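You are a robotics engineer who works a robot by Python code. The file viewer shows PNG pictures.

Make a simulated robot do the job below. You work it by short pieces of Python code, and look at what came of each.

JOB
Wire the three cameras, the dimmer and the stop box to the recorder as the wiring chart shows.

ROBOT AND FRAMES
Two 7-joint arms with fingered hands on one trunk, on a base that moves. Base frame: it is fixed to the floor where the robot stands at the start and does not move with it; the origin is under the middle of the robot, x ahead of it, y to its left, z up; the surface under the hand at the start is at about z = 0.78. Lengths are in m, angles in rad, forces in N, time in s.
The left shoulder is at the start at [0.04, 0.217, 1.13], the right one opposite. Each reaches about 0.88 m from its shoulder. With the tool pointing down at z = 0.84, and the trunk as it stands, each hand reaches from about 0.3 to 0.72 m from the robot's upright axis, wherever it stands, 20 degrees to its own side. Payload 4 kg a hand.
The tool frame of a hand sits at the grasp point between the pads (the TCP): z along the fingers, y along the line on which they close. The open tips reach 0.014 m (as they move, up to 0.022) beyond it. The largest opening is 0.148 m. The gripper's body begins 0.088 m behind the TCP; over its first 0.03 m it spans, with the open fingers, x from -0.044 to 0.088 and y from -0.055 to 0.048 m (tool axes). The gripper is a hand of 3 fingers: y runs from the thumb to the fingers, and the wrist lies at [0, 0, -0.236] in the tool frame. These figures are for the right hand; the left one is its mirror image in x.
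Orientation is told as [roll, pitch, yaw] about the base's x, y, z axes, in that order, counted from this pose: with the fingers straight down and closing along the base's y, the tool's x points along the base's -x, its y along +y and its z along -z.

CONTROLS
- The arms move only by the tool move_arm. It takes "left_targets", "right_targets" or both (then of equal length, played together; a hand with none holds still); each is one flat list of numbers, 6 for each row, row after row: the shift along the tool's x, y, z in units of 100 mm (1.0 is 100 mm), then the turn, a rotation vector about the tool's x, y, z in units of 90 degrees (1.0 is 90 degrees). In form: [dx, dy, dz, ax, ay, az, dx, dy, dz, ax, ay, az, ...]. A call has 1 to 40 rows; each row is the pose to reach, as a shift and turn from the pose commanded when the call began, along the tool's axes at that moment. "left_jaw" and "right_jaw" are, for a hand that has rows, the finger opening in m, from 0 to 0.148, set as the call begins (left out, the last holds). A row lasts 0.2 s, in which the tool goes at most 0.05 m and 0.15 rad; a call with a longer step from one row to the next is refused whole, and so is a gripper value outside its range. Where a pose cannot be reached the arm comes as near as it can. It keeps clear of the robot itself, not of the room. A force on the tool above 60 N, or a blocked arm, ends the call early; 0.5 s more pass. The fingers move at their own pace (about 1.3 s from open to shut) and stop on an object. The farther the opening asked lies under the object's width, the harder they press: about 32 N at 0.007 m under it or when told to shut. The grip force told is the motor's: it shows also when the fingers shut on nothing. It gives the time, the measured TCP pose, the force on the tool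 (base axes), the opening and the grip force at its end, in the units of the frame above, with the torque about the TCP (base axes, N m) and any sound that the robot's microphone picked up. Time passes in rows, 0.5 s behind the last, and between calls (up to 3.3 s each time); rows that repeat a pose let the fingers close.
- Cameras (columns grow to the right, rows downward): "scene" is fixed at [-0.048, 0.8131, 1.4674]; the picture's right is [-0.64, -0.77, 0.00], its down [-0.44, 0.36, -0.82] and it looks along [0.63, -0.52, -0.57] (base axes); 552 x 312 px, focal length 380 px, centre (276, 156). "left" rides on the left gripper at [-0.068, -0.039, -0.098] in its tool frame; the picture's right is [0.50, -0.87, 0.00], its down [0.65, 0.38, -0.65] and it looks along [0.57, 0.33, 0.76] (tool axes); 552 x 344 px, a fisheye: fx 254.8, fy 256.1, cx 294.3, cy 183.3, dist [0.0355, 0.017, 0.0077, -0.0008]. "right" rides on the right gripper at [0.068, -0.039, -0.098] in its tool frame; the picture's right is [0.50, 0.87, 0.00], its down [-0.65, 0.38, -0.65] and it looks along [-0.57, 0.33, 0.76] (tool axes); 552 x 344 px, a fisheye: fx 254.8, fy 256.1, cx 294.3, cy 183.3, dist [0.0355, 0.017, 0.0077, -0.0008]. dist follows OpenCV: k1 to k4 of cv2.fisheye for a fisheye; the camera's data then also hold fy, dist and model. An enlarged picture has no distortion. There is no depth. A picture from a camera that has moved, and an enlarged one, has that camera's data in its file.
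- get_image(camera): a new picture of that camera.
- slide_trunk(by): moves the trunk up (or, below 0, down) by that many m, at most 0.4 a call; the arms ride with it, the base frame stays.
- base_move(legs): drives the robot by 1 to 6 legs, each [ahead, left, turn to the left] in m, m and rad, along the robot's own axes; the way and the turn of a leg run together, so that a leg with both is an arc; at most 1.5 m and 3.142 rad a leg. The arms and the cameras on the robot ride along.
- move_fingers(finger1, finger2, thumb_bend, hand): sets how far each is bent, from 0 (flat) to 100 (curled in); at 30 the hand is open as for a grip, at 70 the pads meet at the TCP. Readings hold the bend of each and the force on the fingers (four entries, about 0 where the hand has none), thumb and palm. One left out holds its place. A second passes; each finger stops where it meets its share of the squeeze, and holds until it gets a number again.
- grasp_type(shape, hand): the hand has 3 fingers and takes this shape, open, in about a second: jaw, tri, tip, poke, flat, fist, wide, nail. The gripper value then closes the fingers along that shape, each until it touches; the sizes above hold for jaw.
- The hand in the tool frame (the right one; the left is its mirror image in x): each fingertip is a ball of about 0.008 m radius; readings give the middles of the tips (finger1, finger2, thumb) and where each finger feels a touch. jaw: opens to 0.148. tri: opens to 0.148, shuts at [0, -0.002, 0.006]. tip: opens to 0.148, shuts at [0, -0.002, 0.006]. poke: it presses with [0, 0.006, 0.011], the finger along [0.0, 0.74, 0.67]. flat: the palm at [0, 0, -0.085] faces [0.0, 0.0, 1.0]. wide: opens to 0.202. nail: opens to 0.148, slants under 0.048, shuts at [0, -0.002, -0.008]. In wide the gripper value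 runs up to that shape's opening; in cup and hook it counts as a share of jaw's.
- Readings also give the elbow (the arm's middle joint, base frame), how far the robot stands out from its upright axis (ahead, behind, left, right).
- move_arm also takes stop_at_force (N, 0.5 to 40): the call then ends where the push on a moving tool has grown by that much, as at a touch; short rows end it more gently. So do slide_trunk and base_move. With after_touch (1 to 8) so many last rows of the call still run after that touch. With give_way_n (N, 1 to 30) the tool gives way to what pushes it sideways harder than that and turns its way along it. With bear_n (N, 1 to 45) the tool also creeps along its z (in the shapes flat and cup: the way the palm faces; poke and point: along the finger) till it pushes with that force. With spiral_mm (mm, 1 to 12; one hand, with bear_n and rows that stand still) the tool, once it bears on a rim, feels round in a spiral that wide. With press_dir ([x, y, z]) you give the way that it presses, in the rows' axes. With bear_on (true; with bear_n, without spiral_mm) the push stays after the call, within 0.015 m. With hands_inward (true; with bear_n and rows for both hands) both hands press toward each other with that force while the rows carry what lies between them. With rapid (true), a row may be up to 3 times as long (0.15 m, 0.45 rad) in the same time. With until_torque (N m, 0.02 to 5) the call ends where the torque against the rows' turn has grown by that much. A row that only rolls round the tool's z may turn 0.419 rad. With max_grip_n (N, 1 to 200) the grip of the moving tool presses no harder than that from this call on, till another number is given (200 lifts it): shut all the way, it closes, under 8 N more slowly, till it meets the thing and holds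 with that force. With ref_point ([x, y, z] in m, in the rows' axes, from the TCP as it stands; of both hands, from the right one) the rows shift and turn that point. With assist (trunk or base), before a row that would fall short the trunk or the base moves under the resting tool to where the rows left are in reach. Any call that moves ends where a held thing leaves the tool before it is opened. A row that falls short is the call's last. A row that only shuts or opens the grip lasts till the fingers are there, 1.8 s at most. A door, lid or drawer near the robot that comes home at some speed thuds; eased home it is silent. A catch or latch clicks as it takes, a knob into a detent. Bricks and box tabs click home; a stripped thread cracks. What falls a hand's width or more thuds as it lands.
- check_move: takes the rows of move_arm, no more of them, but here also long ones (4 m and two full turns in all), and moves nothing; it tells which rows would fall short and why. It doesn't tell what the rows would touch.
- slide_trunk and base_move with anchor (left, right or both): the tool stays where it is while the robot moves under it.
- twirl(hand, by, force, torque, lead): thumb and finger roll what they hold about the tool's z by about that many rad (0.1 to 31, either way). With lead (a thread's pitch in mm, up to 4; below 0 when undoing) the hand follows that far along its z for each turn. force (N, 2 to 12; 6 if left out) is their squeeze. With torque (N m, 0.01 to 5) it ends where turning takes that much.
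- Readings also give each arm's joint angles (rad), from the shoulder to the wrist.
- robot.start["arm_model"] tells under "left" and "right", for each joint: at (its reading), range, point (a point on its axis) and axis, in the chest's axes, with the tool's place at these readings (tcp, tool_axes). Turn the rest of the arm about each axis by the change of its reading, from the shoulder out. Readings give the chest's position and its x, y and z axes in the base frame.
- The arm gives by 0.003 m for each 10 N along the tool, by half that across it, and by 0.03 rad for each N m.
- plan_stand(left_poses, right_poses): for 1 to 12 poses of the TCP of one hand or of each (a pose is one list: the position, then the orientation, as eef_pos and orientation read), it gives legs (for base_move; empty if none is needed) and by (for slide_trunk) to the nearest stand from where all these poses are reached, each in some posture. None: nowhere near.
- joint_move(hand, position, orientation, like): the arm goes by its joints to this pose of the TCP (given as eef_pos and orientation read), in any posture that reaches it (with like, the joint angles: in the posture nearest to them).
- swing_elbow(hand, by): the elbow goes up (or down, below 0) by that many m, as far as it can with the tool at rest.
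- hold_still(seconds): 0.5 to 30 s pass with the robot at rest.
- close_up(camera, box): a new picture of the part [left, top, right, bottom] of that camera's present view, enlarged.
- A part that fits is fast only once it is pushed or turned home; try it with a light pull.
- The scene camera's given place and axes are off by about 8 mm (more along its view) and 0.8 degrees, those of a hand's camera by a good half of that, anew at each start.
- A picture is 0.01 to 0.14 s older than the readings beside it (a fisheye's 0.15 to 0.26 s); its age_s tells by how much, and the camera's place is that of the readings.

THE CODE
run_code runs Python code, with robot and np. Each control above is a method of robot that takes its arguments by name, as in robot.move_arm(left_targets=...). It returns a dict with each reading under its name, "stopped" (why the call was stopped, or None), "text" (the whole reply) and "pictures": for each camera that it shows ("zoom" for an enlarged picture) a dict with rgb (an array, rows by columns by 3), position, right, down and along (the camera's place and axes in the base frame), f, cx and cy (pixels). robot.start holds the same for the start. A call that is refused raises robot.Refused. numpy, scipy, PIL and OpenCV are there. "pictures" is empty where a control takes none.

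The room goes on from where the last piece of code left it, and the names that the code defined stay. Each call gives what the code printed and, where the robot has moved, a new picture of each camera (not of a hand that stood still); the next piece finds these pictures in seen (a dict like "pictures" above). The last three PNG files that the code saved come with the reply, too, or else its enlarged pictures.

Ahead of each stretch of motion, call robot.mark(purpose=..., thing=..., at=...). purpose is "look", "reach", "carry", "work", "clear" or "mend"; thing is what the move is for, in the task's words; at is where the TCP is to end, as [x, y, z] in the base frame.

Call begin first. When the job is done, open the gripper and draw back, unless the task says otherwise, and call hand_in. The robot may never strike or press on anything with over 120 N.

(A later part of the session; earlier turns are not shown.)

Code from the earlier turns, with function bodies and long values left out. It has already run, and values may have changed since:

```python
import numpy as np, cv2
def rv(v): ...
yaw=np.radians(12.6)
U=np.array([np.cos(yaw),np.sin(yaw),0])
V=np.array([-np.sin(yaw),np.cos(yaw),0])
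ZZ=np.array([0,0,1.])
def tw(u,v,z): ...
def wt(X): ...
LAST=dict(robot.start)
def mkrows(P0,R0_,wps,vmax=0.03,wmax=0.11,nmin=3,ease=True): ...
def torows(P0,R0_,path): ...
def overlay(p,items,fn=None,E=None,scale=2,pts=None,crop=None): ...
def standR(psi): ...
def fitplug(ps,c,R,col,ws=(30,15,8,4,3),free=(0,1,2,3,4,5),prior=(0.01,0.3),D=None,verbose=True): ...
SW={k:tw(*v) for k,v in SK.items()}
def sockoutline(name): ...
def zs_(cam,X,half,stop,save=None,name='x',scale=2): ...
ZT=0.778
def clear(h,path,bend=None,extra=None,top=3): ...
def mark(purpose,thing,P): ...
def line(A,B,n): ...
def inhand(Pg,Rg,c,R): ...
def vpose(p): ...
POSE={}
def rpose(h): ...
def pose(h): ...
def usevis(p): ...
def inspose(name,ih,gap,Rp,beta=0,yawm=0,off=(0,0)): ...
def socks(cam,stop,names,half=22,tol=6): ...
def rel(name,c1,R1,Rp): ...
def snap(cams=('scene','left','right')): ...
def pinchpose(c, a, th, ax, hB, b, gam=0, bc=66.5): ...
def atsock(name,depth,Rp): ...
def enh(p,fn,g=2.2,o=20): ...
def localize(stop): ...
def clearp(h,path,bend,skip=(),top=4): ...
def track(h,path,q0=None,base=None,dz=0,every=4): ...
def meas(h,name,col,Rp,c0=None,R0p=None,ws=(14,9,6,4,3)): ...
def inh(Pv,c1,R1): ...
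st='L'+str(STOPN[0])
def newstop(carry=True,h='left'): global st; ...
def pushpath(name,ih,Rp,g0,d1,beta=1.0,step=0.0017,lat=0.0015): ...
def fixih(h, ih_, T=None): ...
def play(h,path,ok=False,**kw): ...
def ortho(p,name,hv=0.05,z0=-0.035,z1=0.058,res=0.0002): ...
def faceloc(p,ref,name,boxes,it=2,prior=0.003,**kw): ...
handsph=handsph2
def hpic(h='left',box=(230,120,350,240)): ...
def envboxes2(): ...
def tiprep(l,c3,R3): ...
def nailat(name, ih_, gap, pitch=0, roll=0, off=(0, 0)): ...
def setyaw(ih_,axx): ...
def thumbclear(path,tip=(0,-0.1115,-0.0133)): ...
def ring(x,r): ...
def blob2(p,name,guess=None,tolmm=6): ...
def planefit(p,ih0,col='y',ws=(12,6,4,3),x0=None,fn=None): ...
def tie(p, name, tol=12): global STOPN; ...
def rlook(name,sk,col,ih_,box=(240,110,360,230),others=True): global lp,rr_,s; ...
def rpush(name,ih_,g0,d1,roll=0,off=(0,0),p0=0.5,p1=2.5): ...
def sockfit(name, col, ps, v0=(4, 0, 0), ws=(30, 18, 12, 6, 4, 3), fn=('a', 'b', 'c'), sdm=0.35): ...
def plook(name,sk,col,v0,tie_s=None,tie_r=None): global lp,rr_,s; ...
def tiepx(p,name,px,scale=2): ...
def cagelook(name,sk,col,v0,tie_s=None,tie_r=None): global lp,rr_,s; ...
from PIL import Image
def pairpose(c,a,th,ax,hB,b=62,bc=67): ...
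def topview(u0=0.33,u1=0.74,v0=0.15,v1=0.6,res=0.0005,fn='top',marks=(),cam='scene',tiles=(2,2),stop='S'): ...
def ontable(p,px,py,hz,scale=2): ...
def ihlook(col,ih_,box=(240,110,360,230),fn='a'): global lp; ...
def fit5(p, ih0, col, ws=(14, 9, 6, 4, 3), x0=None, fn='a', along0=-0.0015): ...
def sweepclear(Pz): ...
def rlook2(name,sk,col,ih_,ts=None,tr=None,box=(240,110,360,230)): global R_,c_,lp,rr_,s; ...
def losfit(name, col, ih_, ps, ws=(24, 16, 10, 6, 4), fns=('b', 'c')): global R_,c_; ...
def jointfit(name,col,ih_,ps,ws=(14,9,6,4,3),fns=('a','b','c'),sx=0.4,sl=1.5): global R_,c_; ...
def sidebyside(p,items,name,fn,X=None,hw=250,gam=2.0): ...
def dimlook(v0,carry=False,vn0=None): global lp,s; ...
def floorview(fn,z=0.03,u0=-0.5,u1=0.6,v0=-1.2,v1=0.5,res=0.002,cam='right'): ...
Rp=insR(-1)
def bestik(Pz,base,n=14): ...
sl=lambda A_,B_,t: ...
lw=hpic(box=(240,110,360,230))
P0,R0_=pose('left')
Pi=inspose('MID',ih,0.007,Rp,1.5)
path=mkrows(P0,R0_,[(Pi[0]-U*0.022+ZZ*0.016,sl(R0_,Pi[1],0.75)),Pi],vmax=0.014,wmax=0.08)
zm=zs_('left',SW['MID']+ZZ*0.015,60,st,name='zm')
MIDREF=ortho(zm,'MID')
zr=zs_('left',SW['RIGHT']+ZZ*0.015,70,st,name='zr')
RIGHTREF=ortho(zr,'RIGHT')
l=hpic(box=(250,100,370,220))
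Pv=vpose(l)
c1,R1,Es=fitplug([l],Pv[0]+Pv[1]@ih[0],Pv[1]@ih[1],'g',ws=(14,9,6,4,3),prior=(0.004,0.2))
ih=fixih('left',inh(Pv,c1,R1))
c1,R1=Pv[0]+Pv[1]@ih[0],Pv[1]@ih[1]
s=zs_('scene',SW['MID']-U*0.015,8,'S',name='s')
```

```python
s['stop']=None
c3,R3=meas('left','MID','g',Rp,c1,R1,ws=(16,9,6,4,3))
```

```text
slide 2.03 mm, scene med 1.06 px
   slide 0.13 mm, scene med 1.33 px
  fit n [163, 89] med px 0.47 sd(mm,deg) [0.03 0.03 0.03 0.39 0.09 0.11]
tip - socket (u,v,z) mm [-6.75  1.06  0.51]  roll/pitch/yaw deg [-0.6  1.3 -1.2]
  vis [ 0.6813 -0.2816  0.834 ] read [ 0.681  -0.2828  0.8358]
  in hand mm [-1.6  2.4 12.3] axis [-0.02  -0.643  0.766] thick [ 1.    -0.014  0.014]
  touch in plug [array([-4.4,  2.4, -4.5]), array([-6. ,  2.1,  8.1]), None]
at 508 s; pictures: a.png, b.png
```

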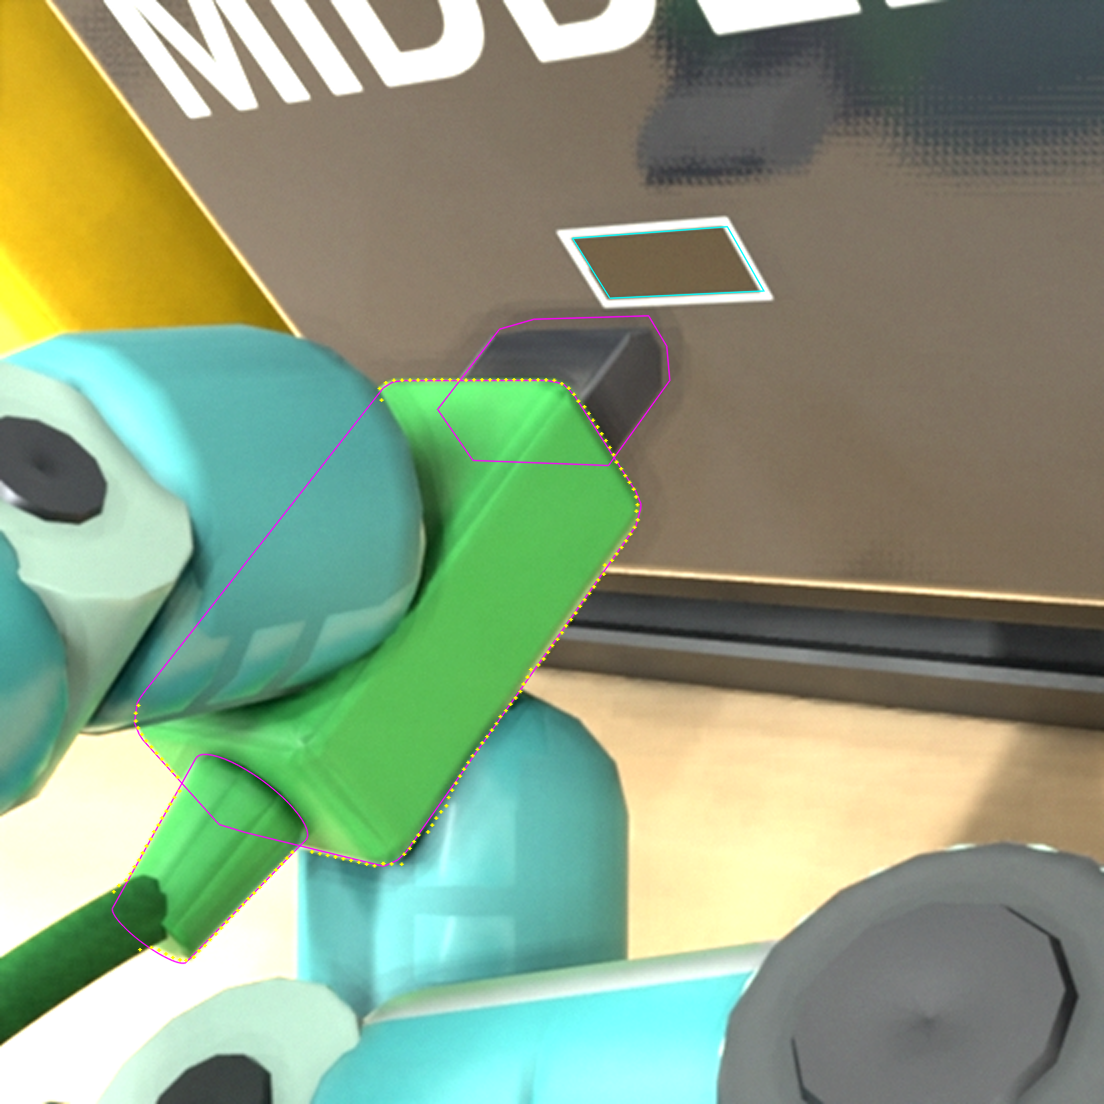

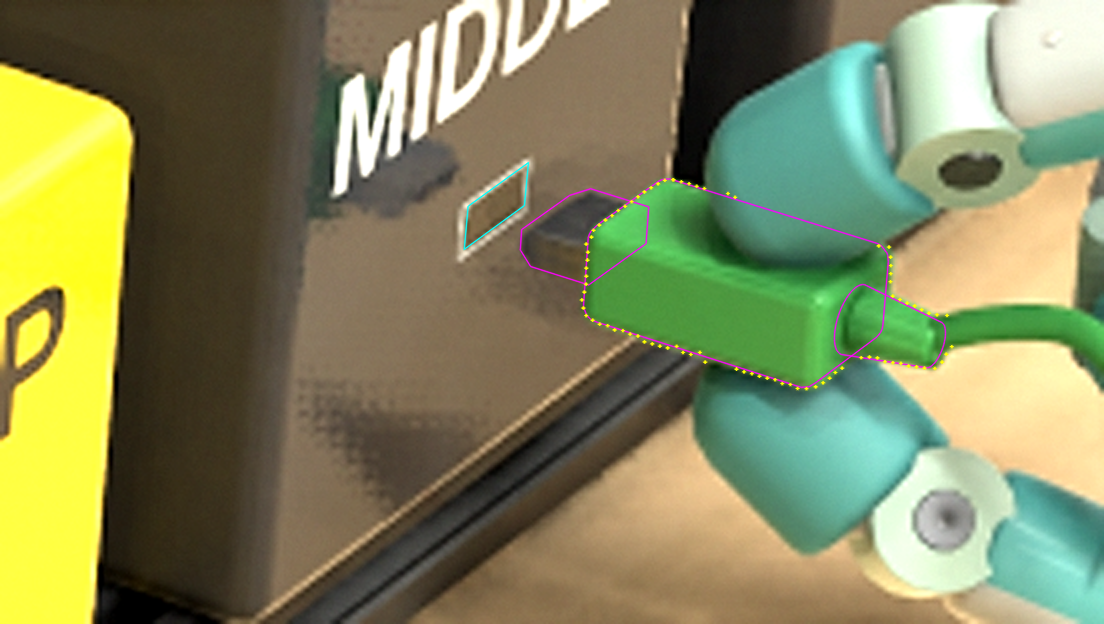

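```python
usevis(l);ih=inhand(*vpose(l),c3,R3);P0,R0_=pose('left')
pp=pushpath('MID',ih,Rp,0.003,0.011,beta=1.5,lat=0.0007)
path=line((P0,R0_),pp[0],2)+pp[1:]+[pp[-1]]*2
mark('work','green plug into the middle camera',pp[-1][0])
r=play('left',path);print(LAST['left_touch'],wt(np.array(LAST['left_mean force'])))
MIDBOX=[(185,135,255,215),(255,135,340,215),(340,135,440,215)]
def flatlook(name,col,REF,BOX,c0,R0p,ws=(16,9,6,4,3),ts=None):
    global l,s
    newstop(False,'left');lf=zs_('left',SW[name]+ZZ*0.018,70,st,name='lf');faceloc(lf,REF,name,BOX)
    l=zs_('left',SW[name]-U*0.018,55,st,name='l');s=zs_('scene',SW[name]-U*0.015,8,'S',name='s');s['stop']=ts
    return meas('left',name,col,Rp,c0,R0p,ws=ws)
c3,R3=flatlook('MID','g',MIDREF,MIDBOX,*atsock('MID',0.005,Rp),ws=(30,16,9,6,4,3))
```

```text
visual-read tcp mm [ 0.3  1.2 -1.8] [ 0.15  0.02 -0.06]
t 511.1 stopped None | uvz [ 0.6978 -0.2858  0.8357] F(uvz) [ 0.4 -0.6 -0.3] T [ 0.02 -0.01 -0.02] w 0.038 gf 9.0
   q [0.977, 0.211, -1.442, 1.154, 0.494, -2.417, -1.991] elb [ 0.394 -0.194  0.926] bend [69.0, 70.0, 100.0] ff [8.6, 8.7, 0.1, 0.1, 0.0, 0.1] tips [[-0.011, 0.0019, 0.0056], [0.008, 0.0015, 0.0056], [0.0, 0.0281, -0.0388]]
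   > left joints allow a turn about the tool's z of: [1.396, -5.934]
   err mm(uvz) [-1.2 -2.   0.4] deg [ 0.07 -0.26 -0.01] rows 14
[[-0.0071, 0.0019, 0.0061], [0.0048, 0.0022, 0.006], None] [-1.4075  0.8207 -0.67  ]
  faceloc [-0.92  0.5  -0.02] res 0.5 [(0.96, 9.9, -3.7), (0.97, 8.5, -3.6), (0.99, 7.6, -3.1)]
  faceloc [-0.06 -0.06  0.06] res 0.5 [(0.97, 0.2, -0.1), (0.98, -0.0, -0.0), (0.99, 0.1, 0.5)]
   slide 2.35 mm, scene med 1.78 px
   slide 0.04 mm, scene med 1.71 px
  fit n [113, 72] med px 0.94 sd(mm,deg) [0.03 0.05 0.03 0.34 0.1  0.21]
tip - socket (u,v,z) mm [ 1.89 -1.5   2.25]  roll/pitch/yaw deg [-17.8  -0.1  -9.8]
  vis [ 0.6986 -0.2834  0.8332] read [ 0.6978 -0.2858  0.8357]
  in hand mm [-2.4  9.7  7.7] axis [-0.071 -0.76   0.646] thick [ 0.951 -0.248 -0.186]
  touch in plug [array([ 5.2,  7.2, -2.2]), array([4.1, 3.5, 9. ]), None]
at 511 s; pictures: scene, left, a.png, b.png
```

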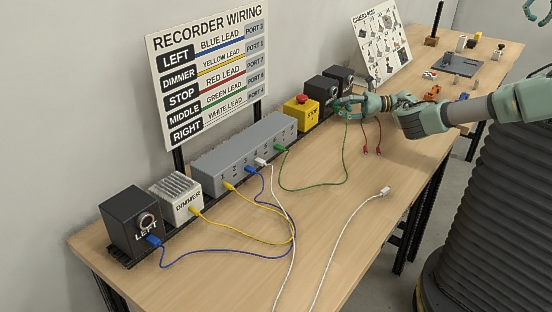

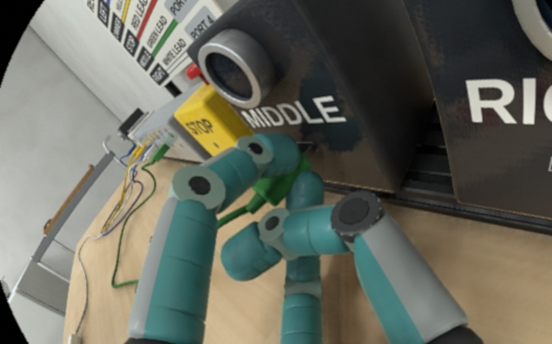

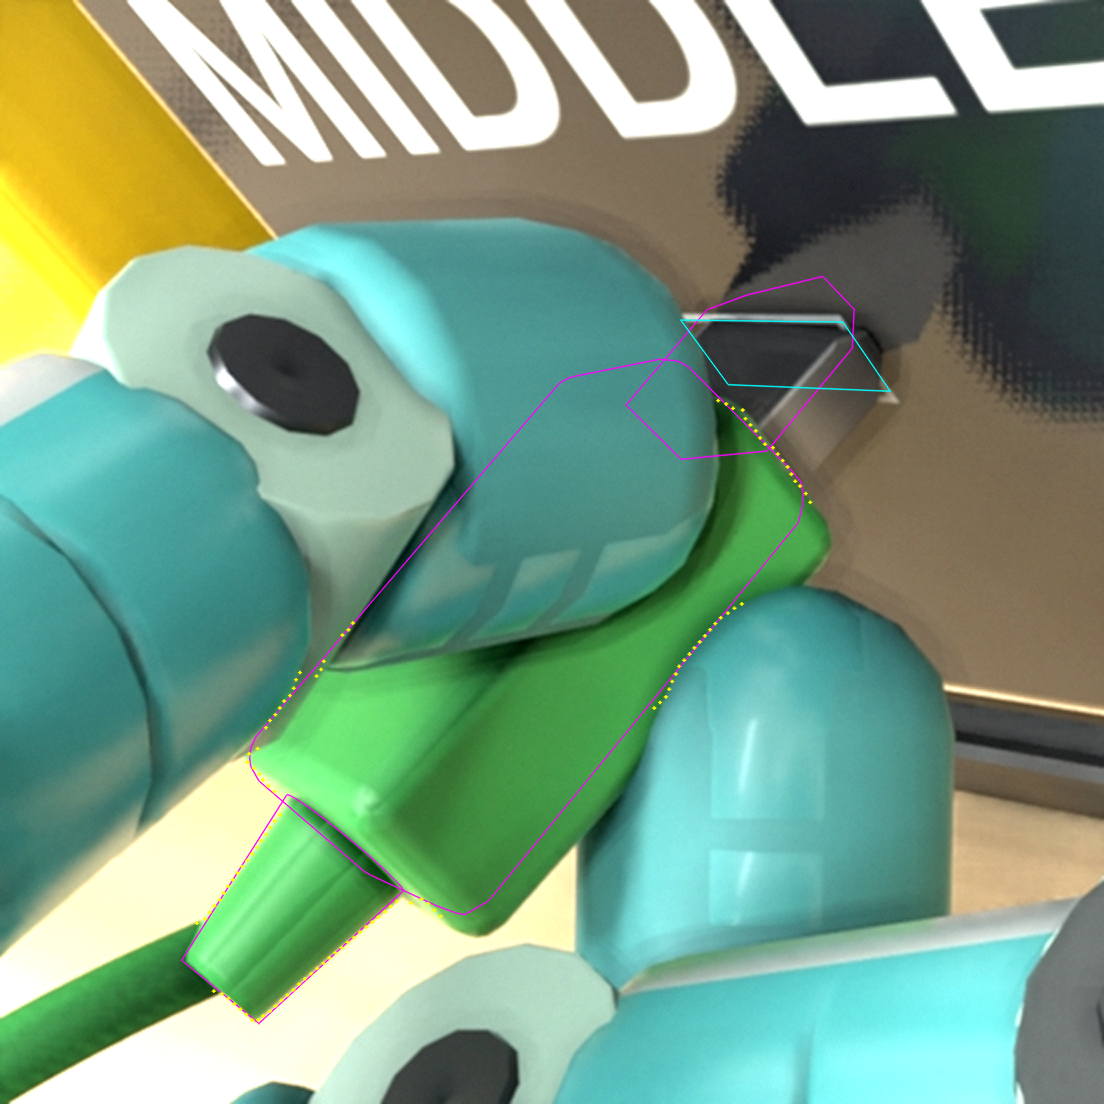

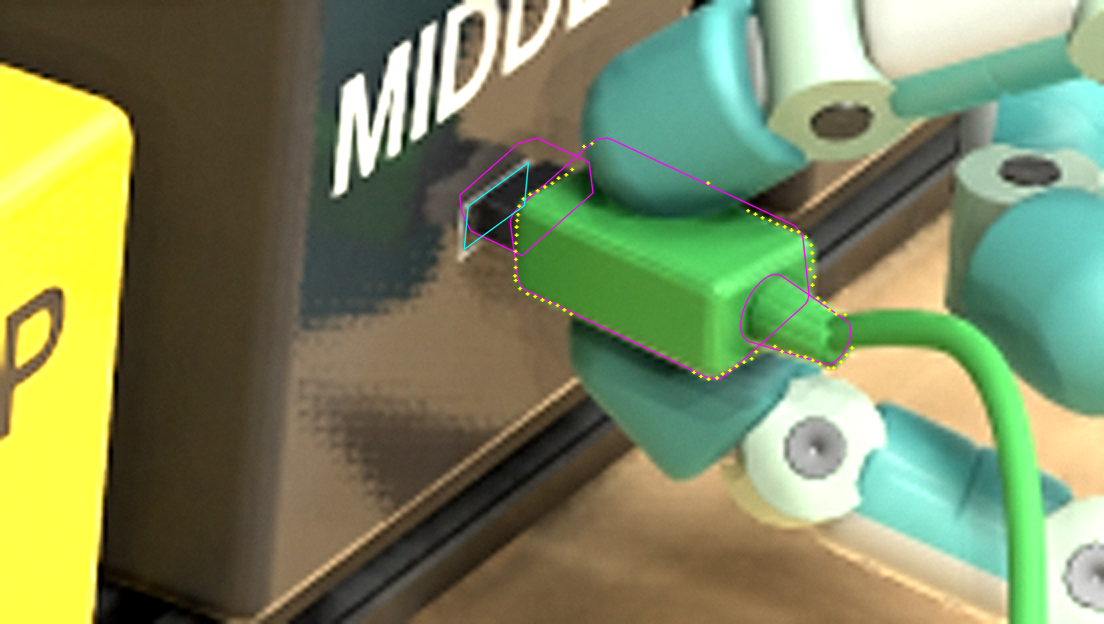

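```python
newstop(False,'left');lf=zs_('left',SW['MID']+ZZ*0.018,70,st,name='lf');faceloc(lf,MIDREF,'MID',MIDBOX)
l=zs_('left',SW['MID']-U*0.018,45,st,name='l');s=zs_('scene',SW['MID']-U*0.015,7,'S',name='s')
R0p=rv(ZZ*np.radians(-10))@Rp;c0=SW['MID']+V*(-0.0015)-R0p[:,0]*0.0244
c3,R3,Es=fitplug([l,s],c0,R0p,'g',ws=(20,14,9,6,4,3),prior=(0.003,0.08));rel('MID',c3,R3,Rp)
overlay(enh(l,None,1.8,5),[(c3,R3,'g')],'a',Es[0],pts=[sockoutline('MID')]);overlay(enh(s,None,1.8,5),[(c3,R3,'g')],'b',Es[1],pts=[sockoutline('MID')])
_=inh(vpose(l),c3,R3);print(wt(vpose(l)[0]),wt(pp[-1][0]),wt(rpose('left')[0]))
Image.fromarray(cv2.resize(enh(zs_('left',SW['MID']-U*0.004,16,st),None,2.2,5)['rgb'],None,fx=2,fy=2,interpolation=cv2.INTER_CUBIC)).save('d3.png')
```

```text
faceloc [-0.92  0.49 -0.02] res 0.5 [(0.96, 9.9, -3.7), (0.97, 8.6, -3.6), (0.99, 7.6, -3.1)]
  faceloc [-0.06 -0.06  0.06] res 0.5 [(0.97, 0.2, -0.1), (0.98, -0.0, -0.0), (0.99, 0.1, 0.5)]
  fit n [156, 70] med px 0.49 sd(mm,deg) [0.02 0.04 0.03 0.34 0.11 0.18]
tip - socket (u,v,z) mm [ 1.47 -2.3   0.39]  roll/pitch/yaw deg [  0.4   0.9 -10.5]
  in hand mm [-0.5 10.1  9.1] axis [-0.027 -0.771  0.637] thick [ 1.    -0.015  0.024]
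  touch [array([ 4.5,  7.5, -6.6]), array([3.9, 7.5, 5.3]), None] tips [array([  4.3,   7.8, -10.5]), array([4.1, 8.3, 8.5]), array([-44.4,  25.5,  -0.9])]
[ 0.6975 -0.2851  0.8344] [ 0.6992 -0.2827  0.8336] [ 0.6978 -0.2858  0.8357]
at 511 s; pictures: a.png, b.png, d3.png
```

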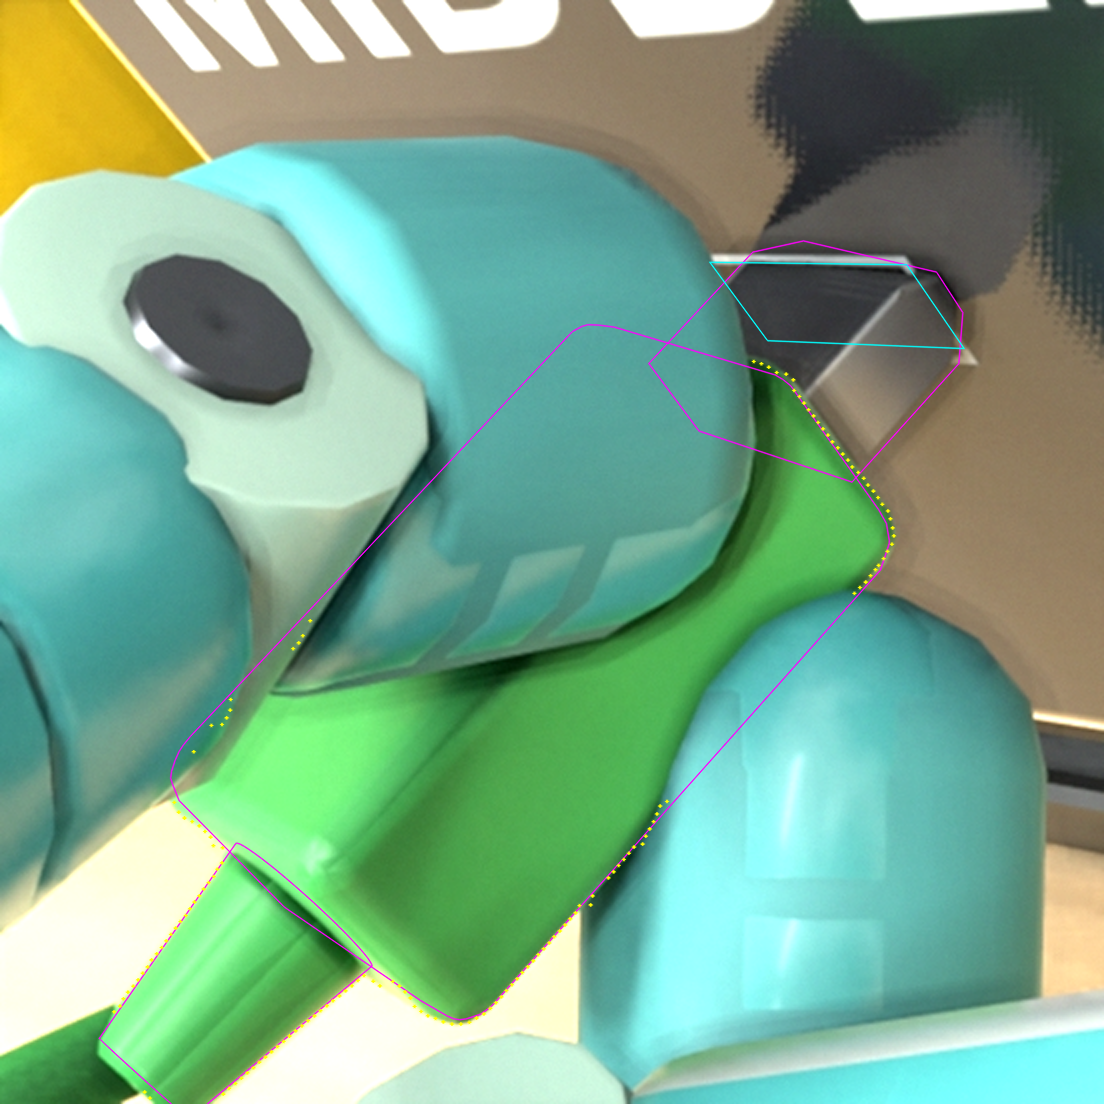

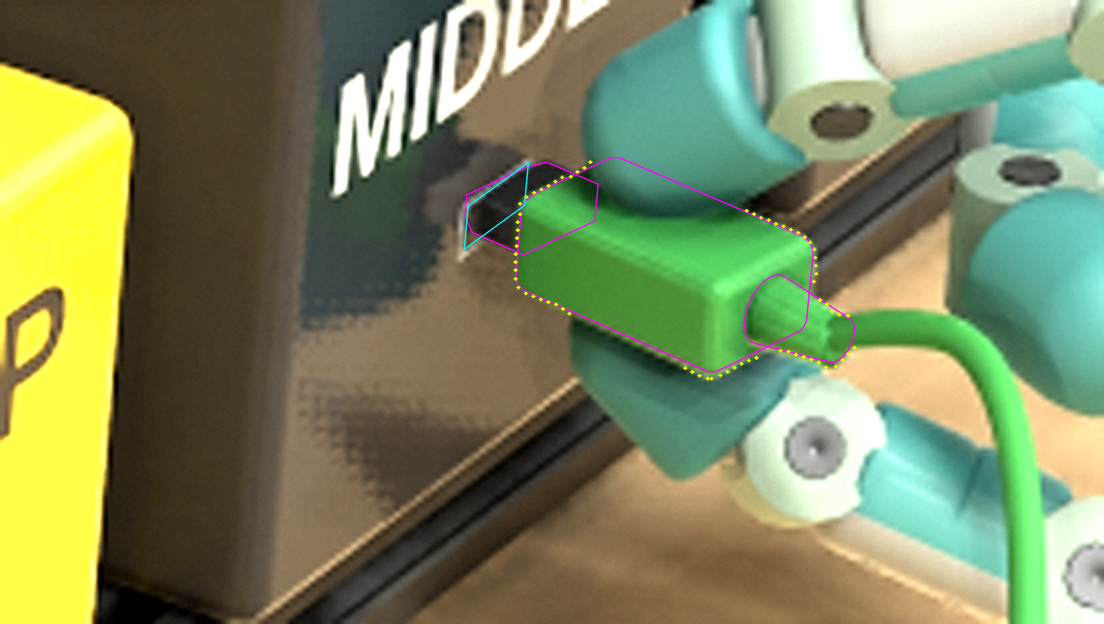

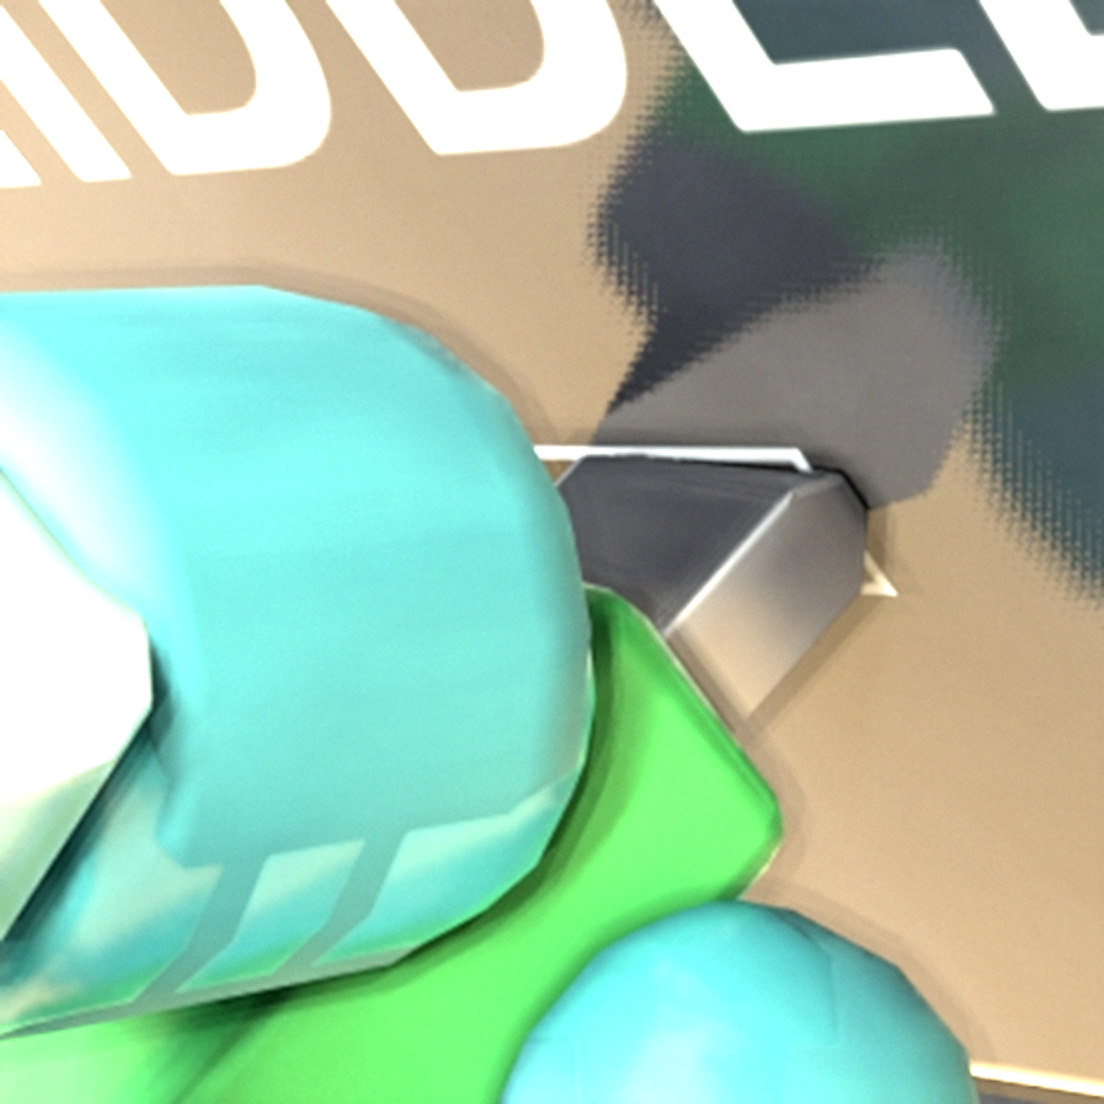

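```python
ih=inhand(*vpose(l),c3,R3);POSE['left']=(LAST['clock'],vpose(l));P0,R0_=pose('left')
def rigid(ih_,tip,yawd,pit=1.0,roll=0.0,name='MID'):
    Rw=rv(ZZ*np.radians(yawd))@rv(V*np.radians(pit))@rv(U*np.radians(roll))@Rp;cw=SW[name]+tw(*np.array(tip)*1e-3)-Rw[:,0]*0.0244;Rt=Rw@ih_[1].T;return cw-Rt@ih_[0],Rt
A=rigid(ih,(0.8,-0.9,0.3),-9.5,0.9,0.4);B=rigid(ih,(0.9,0.0,0.2),-4,0.9,0.2)
print(wt(A[0]-P0)*1000,wt(B[0]-P0)*1000)
path=line((P0,R0_),A,2)+line(A,B,3)
clear('left',[rigid(ih,(5,0,0),0)],LAST['left_bend'],top=5);track('left',path+[rigid(ih,(5,0,0),0)],every=3)
```

```text
[-0.7912  1.0332 -0.1093] [ 0.338  -0.3622 -0.1624]
   clearance mm: [('MID', np.float64(9.1), 'f2ball', 0), ('table', np.float64(9.7), 'f2pip', 0), ('MIDlens', np.float64(12.9), 'f1dip', 0), ('RIGHTlens', np.float64(14.3), 'cam', 0), ('RIGHT', np.float64(17.7), 'thpip', 0)]
    2 [ 0.98  0.15 -1.44  1.02  0.5  -2.39 -1.98] elb [ 0.39 -0.22  0.93] m 0.47 dq 0.05
    5 [ 1.02  0.01 -1.42  0.72  0.51 -2.33 -1.97] elb [ 0.39 -0.27  0.94] m 0.41 dq 0.19
at 511 s; pictures: none, as the robot has not moved
```

```python
mark('mend','green plug into the middle camera',B[0])
r=play('left',path+[B]*3,ok=True);print(LAST['left_touch'],wt(np.array(LAST['left_mean force'])))
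def flatlook(name,col,REF,BOX,c0,R0p,ws=(20,14,9,6,4,3),ts=None,hs=7):
    global l,s
    newstop(False,'left');lf=zs_('left',SW[name]+ZZ*0.018,70,st,name='lf');faceloc(lf,REF,name,BOX)
    l=zs_('left',SW[name]-U*0.018,45,st,name='l');s=zs_('scene',SW[name]-U*0.015,hs,'S',name='s');s['stop']=ts
    if c0 is None: Pv=vpose(l);c0,R0p=Pv[0]+Pv[1]@ih[0],Pv[1]@ih[1]
    c3,R3,Es=fitplug([l,s],c0,R0p,col,ws=ws,prior=(0.003,0.08));rel(name,c3,R3,Rp)
    overlay(enh(l,None,1.8,5),[(c3,R3,col)],'a',Es[0],pts=[sockoutline(name)]);overlay(enh(s,None,1.8,5),[(c3,R3,col)],'b',Es[1],pts=[sockoutline(name)])
    inh(vpose(l),c3,R3);print('  vis',wt(vpose(l)[0]),'cmd',wt(pose('left')[0]));return c3,R3
c3,R3=flatlook('MID','g',MIDREF,MIDBOX,None,None)
```

```text
t 513.0 stopped None | uvz [ 0.6982 -0.2852  0.8378] F(uvz) [-0.7 -0.4 -0.7] T [ 0.02  0.01 -0.01] w 0.0366 gf 6.0
   q [0.981, 0.122, -1.375, 0.984, 0.51, -2.45, -1.965] elb [ 0.392 -0.226  0.928] bend [68.0, 68.0, 100.0] ff [6.4, 6.4, 0.0, 0.0, 0.0, 0.0] tips [[-0.0103, 0.0053, 0.006], [0.0115, 0.0065, 0.0062], [0.0, 0.0281, -0.0388]]
   > left joints allow a turn about the tool's z of: [1.396, -5.76]
   err mm(uvz) [0.1 1.  2.3] deg [-0.05  0.21 -0.08] rows 8
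[[-0.0056, 0.0063, 0.0063], [0.0066, 0.0059, 0.0063], None] [ 0.1615 -0.1415  0.06  ]
  faceloc [-1.38  0.89 -1.16] res 0.5 [(0.92, 18.0, -12.1), (0.95, 16.7, -12.2), (0.98, 13.9, -11.6)]
  faceloc [-0.63 -0.91  0.59] res 0.6 [(0.97, 1.9, -0.1), (0.97, 0.7, -0.0), (0.99, -0.2, 0.5)]
  fit n [109, 86] med px 1.78 sd(mm,deg) [0.04 0.11 0.06 0.55 0.26 0.56]
tip - socket (u,v,z) mm [-2.54  3.08  1.13]  roll/pitch/yaw deg [-14.7   2.8  -1. ]
  in hand mm [-1.  13.5  8.2] axis [ 0.002 -0.742  0.671] thick [ 0.969 -0.164 -0.185]
  touch [array([ 4. ,  7.2, -2.9]), array([4.4, 4.4, 9. ]), None] tips [array([ 4.6,  9.2, -7.2]), array([ 3.9,  2.9, 13.7]), array([-42.4,  24. ,   7.3])]
  vis [ 0.6978 -0.2853  0.8353] cmd [ 0.6978 -0.2855  0.8343]
at 513 s; pictures: scene, left, a.png, b.png
```

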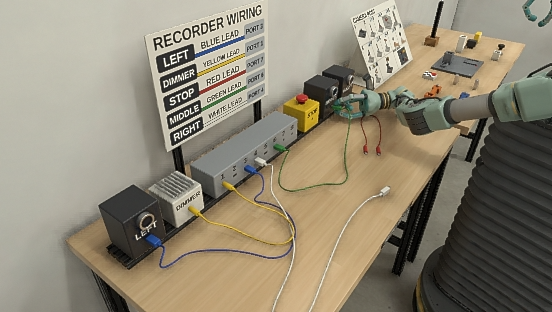

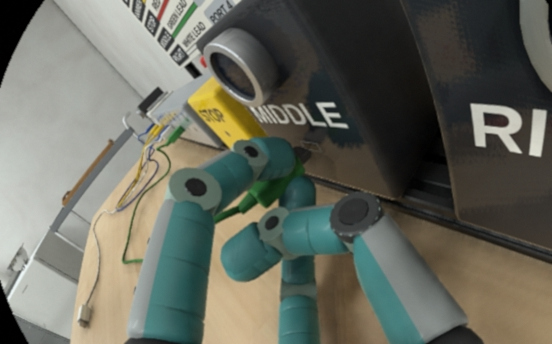

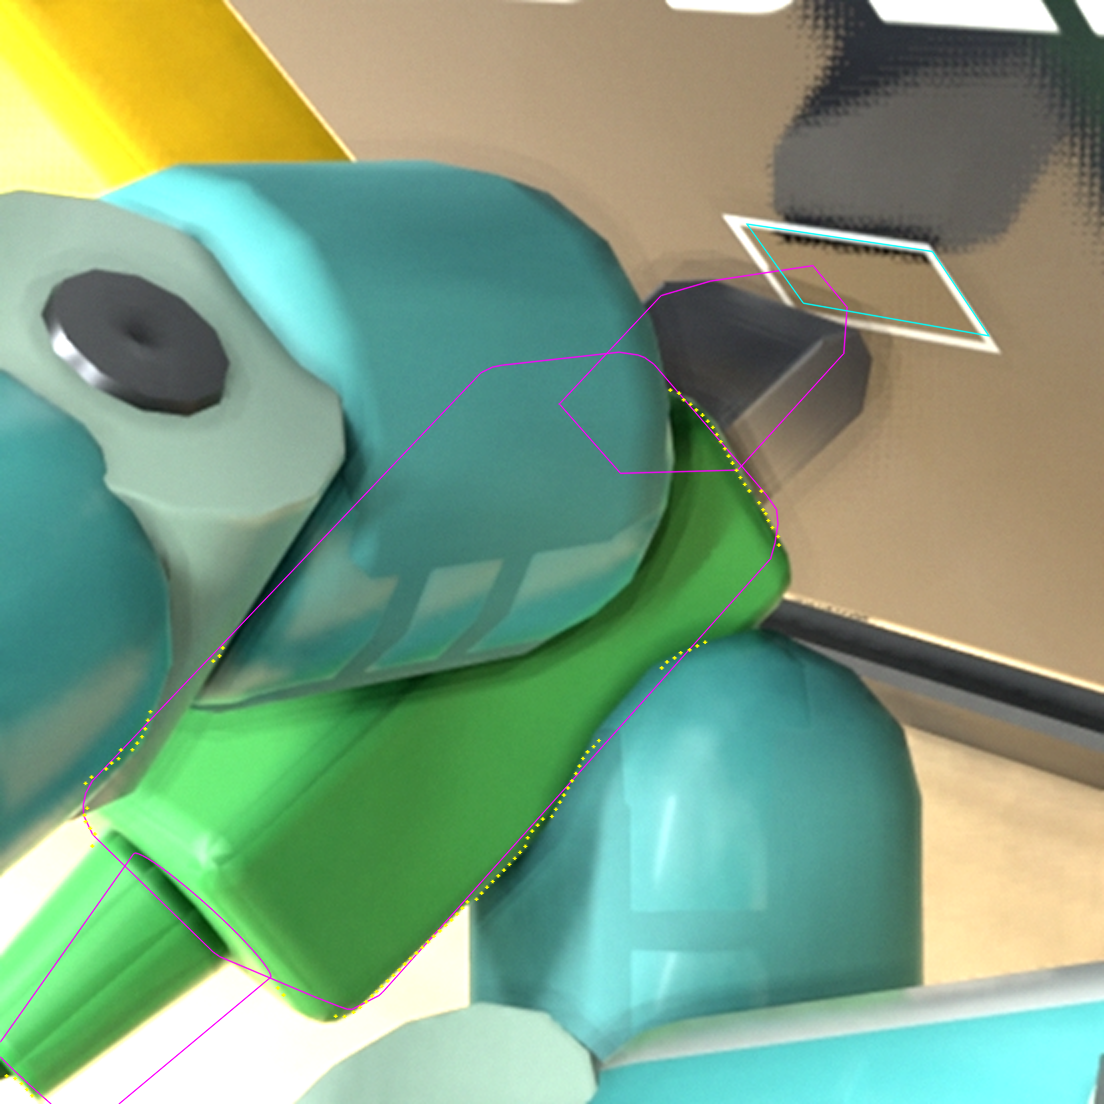

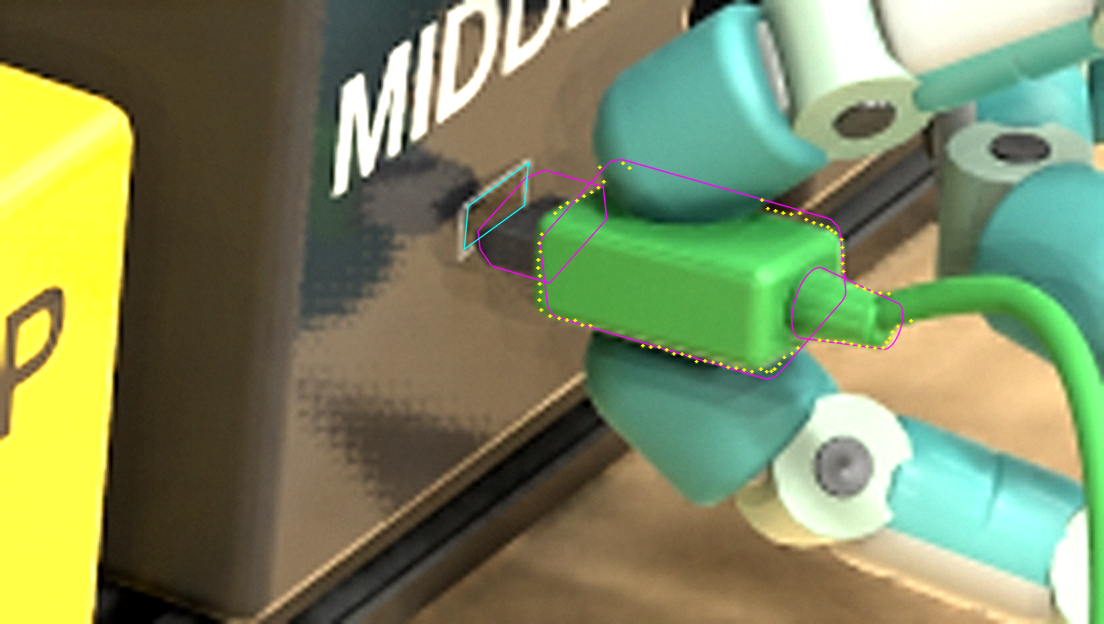

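```python
def fitroll(ps,c0,R0p,col,ws=(30,20,14,9,6,4,3)):
    c_,R_,Es=fitplug(ps,c0,R0p,col,ws=ws[:4],prior=(0.004,0.1),free=(0,1,2,4,5),verbose=False)
    return fitplug(ps,c_,R_,col,ws=ws[3:],prior=(0.003,0.03))
R0p=rv(ZZ*np.radians(-5))@rv(V*np.radians(3))@Rp;c0=SW['MID']+tw(-0.003,0.001,-0.0005)-R0p[:,0]*0.0244
l=zs_('left',SW['MID']-U*0.022,50,st,name='l')
c3,R3,Es=fitroll([l,s],c0,R0p,'g');rel('MID',c3,R3,Rp)
overlay(enh(l,None,1.8,5),[(c3,R3,'g')],'a',Es[0],pts=[sockoutline('MID')]);overlay(enh(s,None,1.8,5),[(c3,R3,'g')],'b',Es[1],pts=[sockoutline('MID')])
_=inh(vpose(l),c3,R3)
```

```text
fit n [146, 81] med px 0.85 sd(mm,deg) [0.04 0.05 0.03 0.37 0.11 0.16]
tip - socket (u,v,z) mm [-2.63  2.79 -0.31]  roll/pitch/yaw deg [ 6.5  5.7 -4.5]
  in hand mm [-1.  14.1  8.9] axis [ 0.06  -0.773  0.632] thick [0.991 0.122 0.054]
  touch [array([ 4.1,  6.3, -5.7]), array([5.1, 8. , 6.4]), None] tips [array([  4.4,   6.6, -10.5]), array([ 4.9,  8.3, 11.3]), array([-40.9,  28.3,   0.1])]
at 513 s; pictures: a.png, b.png
```

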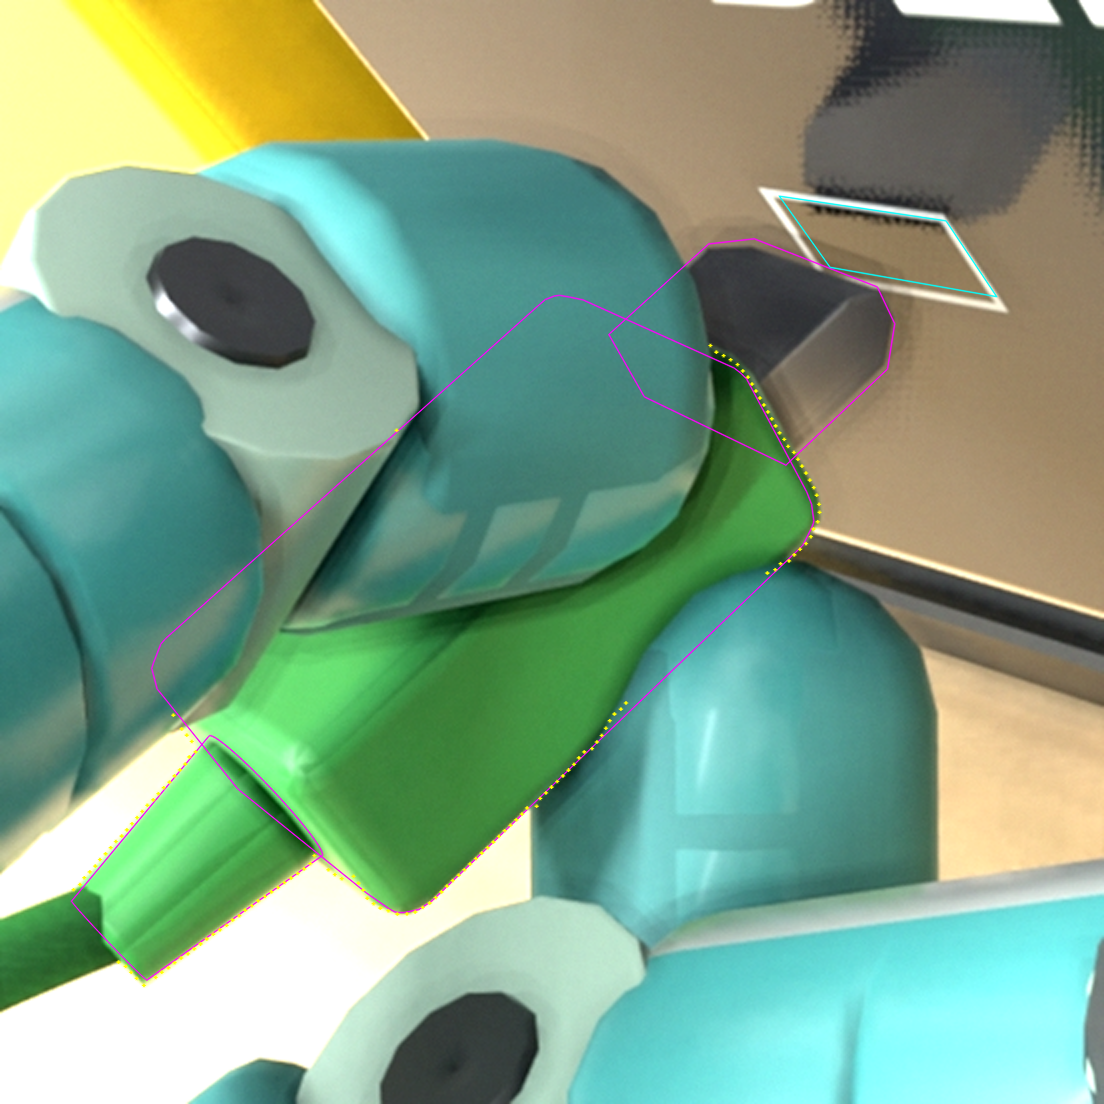

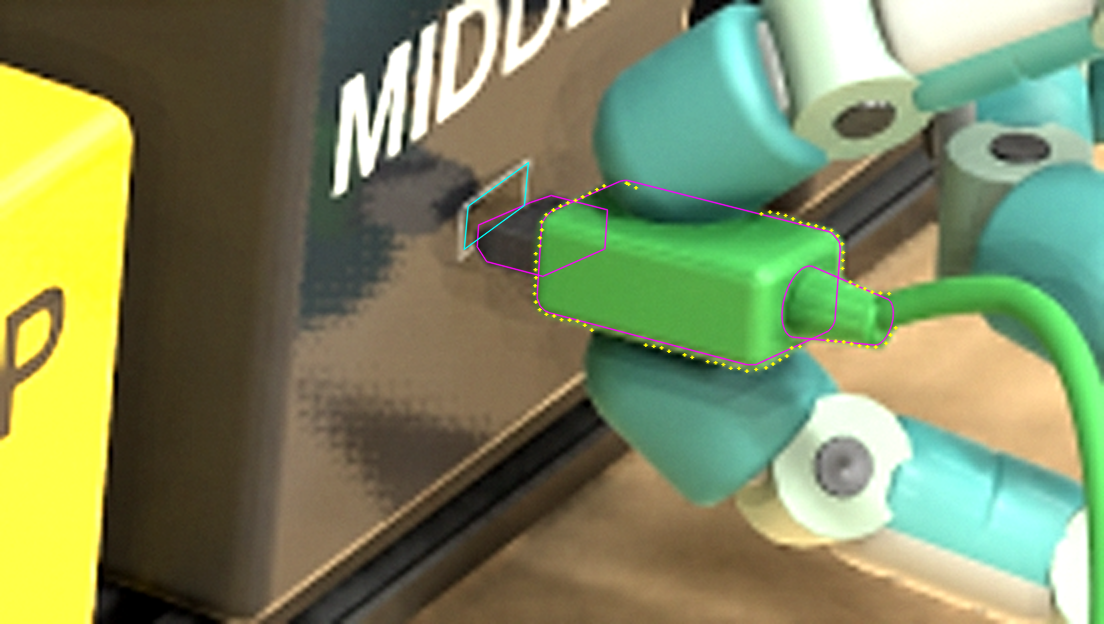

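```python
ih=inhand(*vpose(l),c3,R3);POSE['left']=(LAST['clock'],vpose(l));P0,R0_=pose('left')
cN=tw(0.652,-0.232,ZT+0.0089);RN_=standR(yaw+np.radians(0))
def hold(ih_,c_,R_): Rt=R_@ih_[1].T;return c_-Rt@ih_[0],Rt
def mixR(t,yw=0): return rv(ZZ*np.radians(yw))@sl(R3,RN_,t)
wps=[hold(ih,c3-U*0.012+ZZ*0.002,mixR(0.03,-5)),hold(ih,tw(0.665,-0.255,0.838),mixR(0.35,-14)),hold(ih,tw(0.655,-0.24,0.822),mixR(0.8,-8)),hold(ih,cN+ZZ*0.008,RN_)]
path=mkrows(P0,R0_,wps,vmax=0.012,wmax=0.09);print(len(path),wt(path[-1][0]),wt(path[-1][1][:,2]))
clearp('left',path+[hold(ih,cN,RN_)],LAST['left_bend'],skip=('g2',));q_=track('left',path,every=3)
print(robot.check_move(left_targets=torows(P0,R0_,path))['text'])
Pg=pinchpose(cN,RN_[:,0],52,-0.005,0.0112,63,gam=10,bc=67);track('left',line(path[-1],Pg,4),q0=q_,every=2)
mk=[(Pz[0]+Pz[1]@s_[1],s_[2]) for Pz in(Pg,) for s_ in handsph('left',[63,63,100]) if (Pz[0]+Pz[1]@s_[1])[2]-s_[2]-ZT<0.02]
snap();topview(0.45,0.74,-0.42,-0.05,0.0004,'top7',mk+[(cN,0.015)])
```

```text
24 [ 0.6573 -0.2308  0.8111] [ 0.632  -0.0539 -0.7731]
   plugs mm: [('r1', 65.1, 'f1prox', 24), ('r2', 86.5, 'body', 24), ('in6', 189.3, 'cam', 24), ('w2', 241.3, 'wrist', 24)]
   clearance mm: [('table', np.float64(4.5), 'f1tip', 24), ('MIDlens', np.float64(16.6), 'f1dist', 0), ('MID', np.float64(17.4), 'f1tip', 0)]
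    2 [ 0.94  0.22 -1.36  1.22  0.52 -2.47 -1.96] elb [ 0.39 -0.19  0.92] m 0.40 dq 0.12
    5 [ 0.9   0.34 -1.25  1.51  0.59 -2.44 -1.94] elb [ 0.39 -0.14  0.92] m 0.43 dq 0.08
    8 [ 0.88  0.42 -1.12  1.67  0.7  -2.37 -1.9 ] elb [ 0.38 -0.11  0.92] m 0.49 dq 0.04
    11 [ 0.85  0.47 -1.    1.76  0.79 -2.29 -1.84] elb [ 0.38 -0.09  0.92] m 0.57 dq 0.04
    14 [ 0.82  0.52 -0.87  1.81  0.91 -2.2  -1.78] elb [ 0.37 -0.07  0.92] m 0.67 dq 0.04
    17 [ 0.78  0.57 -0.75  1.83  0.99 -2.07 -1.72] elb [ 0.36 -0.05  0.92] m 0.68 dq 0.05
    20 [ 0.7   0.62 -0.66  1.84  1.   -1.91 -1.66] elb [ 0.35 -0.03  0.91] m 0.68 dq 0.06
    23 [ 0.64  0.63 -0.6   1.83  0.98 -1.8  -1.62] elb [ 0.33 -0.02  0.9 ] m 0.68 dq 0.02
every row is in reach
left fingertips at the last pose, as now bent (base frame): [[0.691, -0.063, 0.804], [0.695, -0.084, 0.805], [0.649, -0.084, 0.825]]
    1 [ 0.58  0.69 -0.64  1.9   0.81 -1.62 -1.74] elb [0.32 0.   0.9 ] m 0.61 dq 0.09
    3 [ 0.51  0.74 -0.68  1.94  0.64 -1.43 -1.85] elb [0.3  0.02 0.9 ] m 0.57 dq 0.10
at 513 s; pictures: scene, top7.png
```

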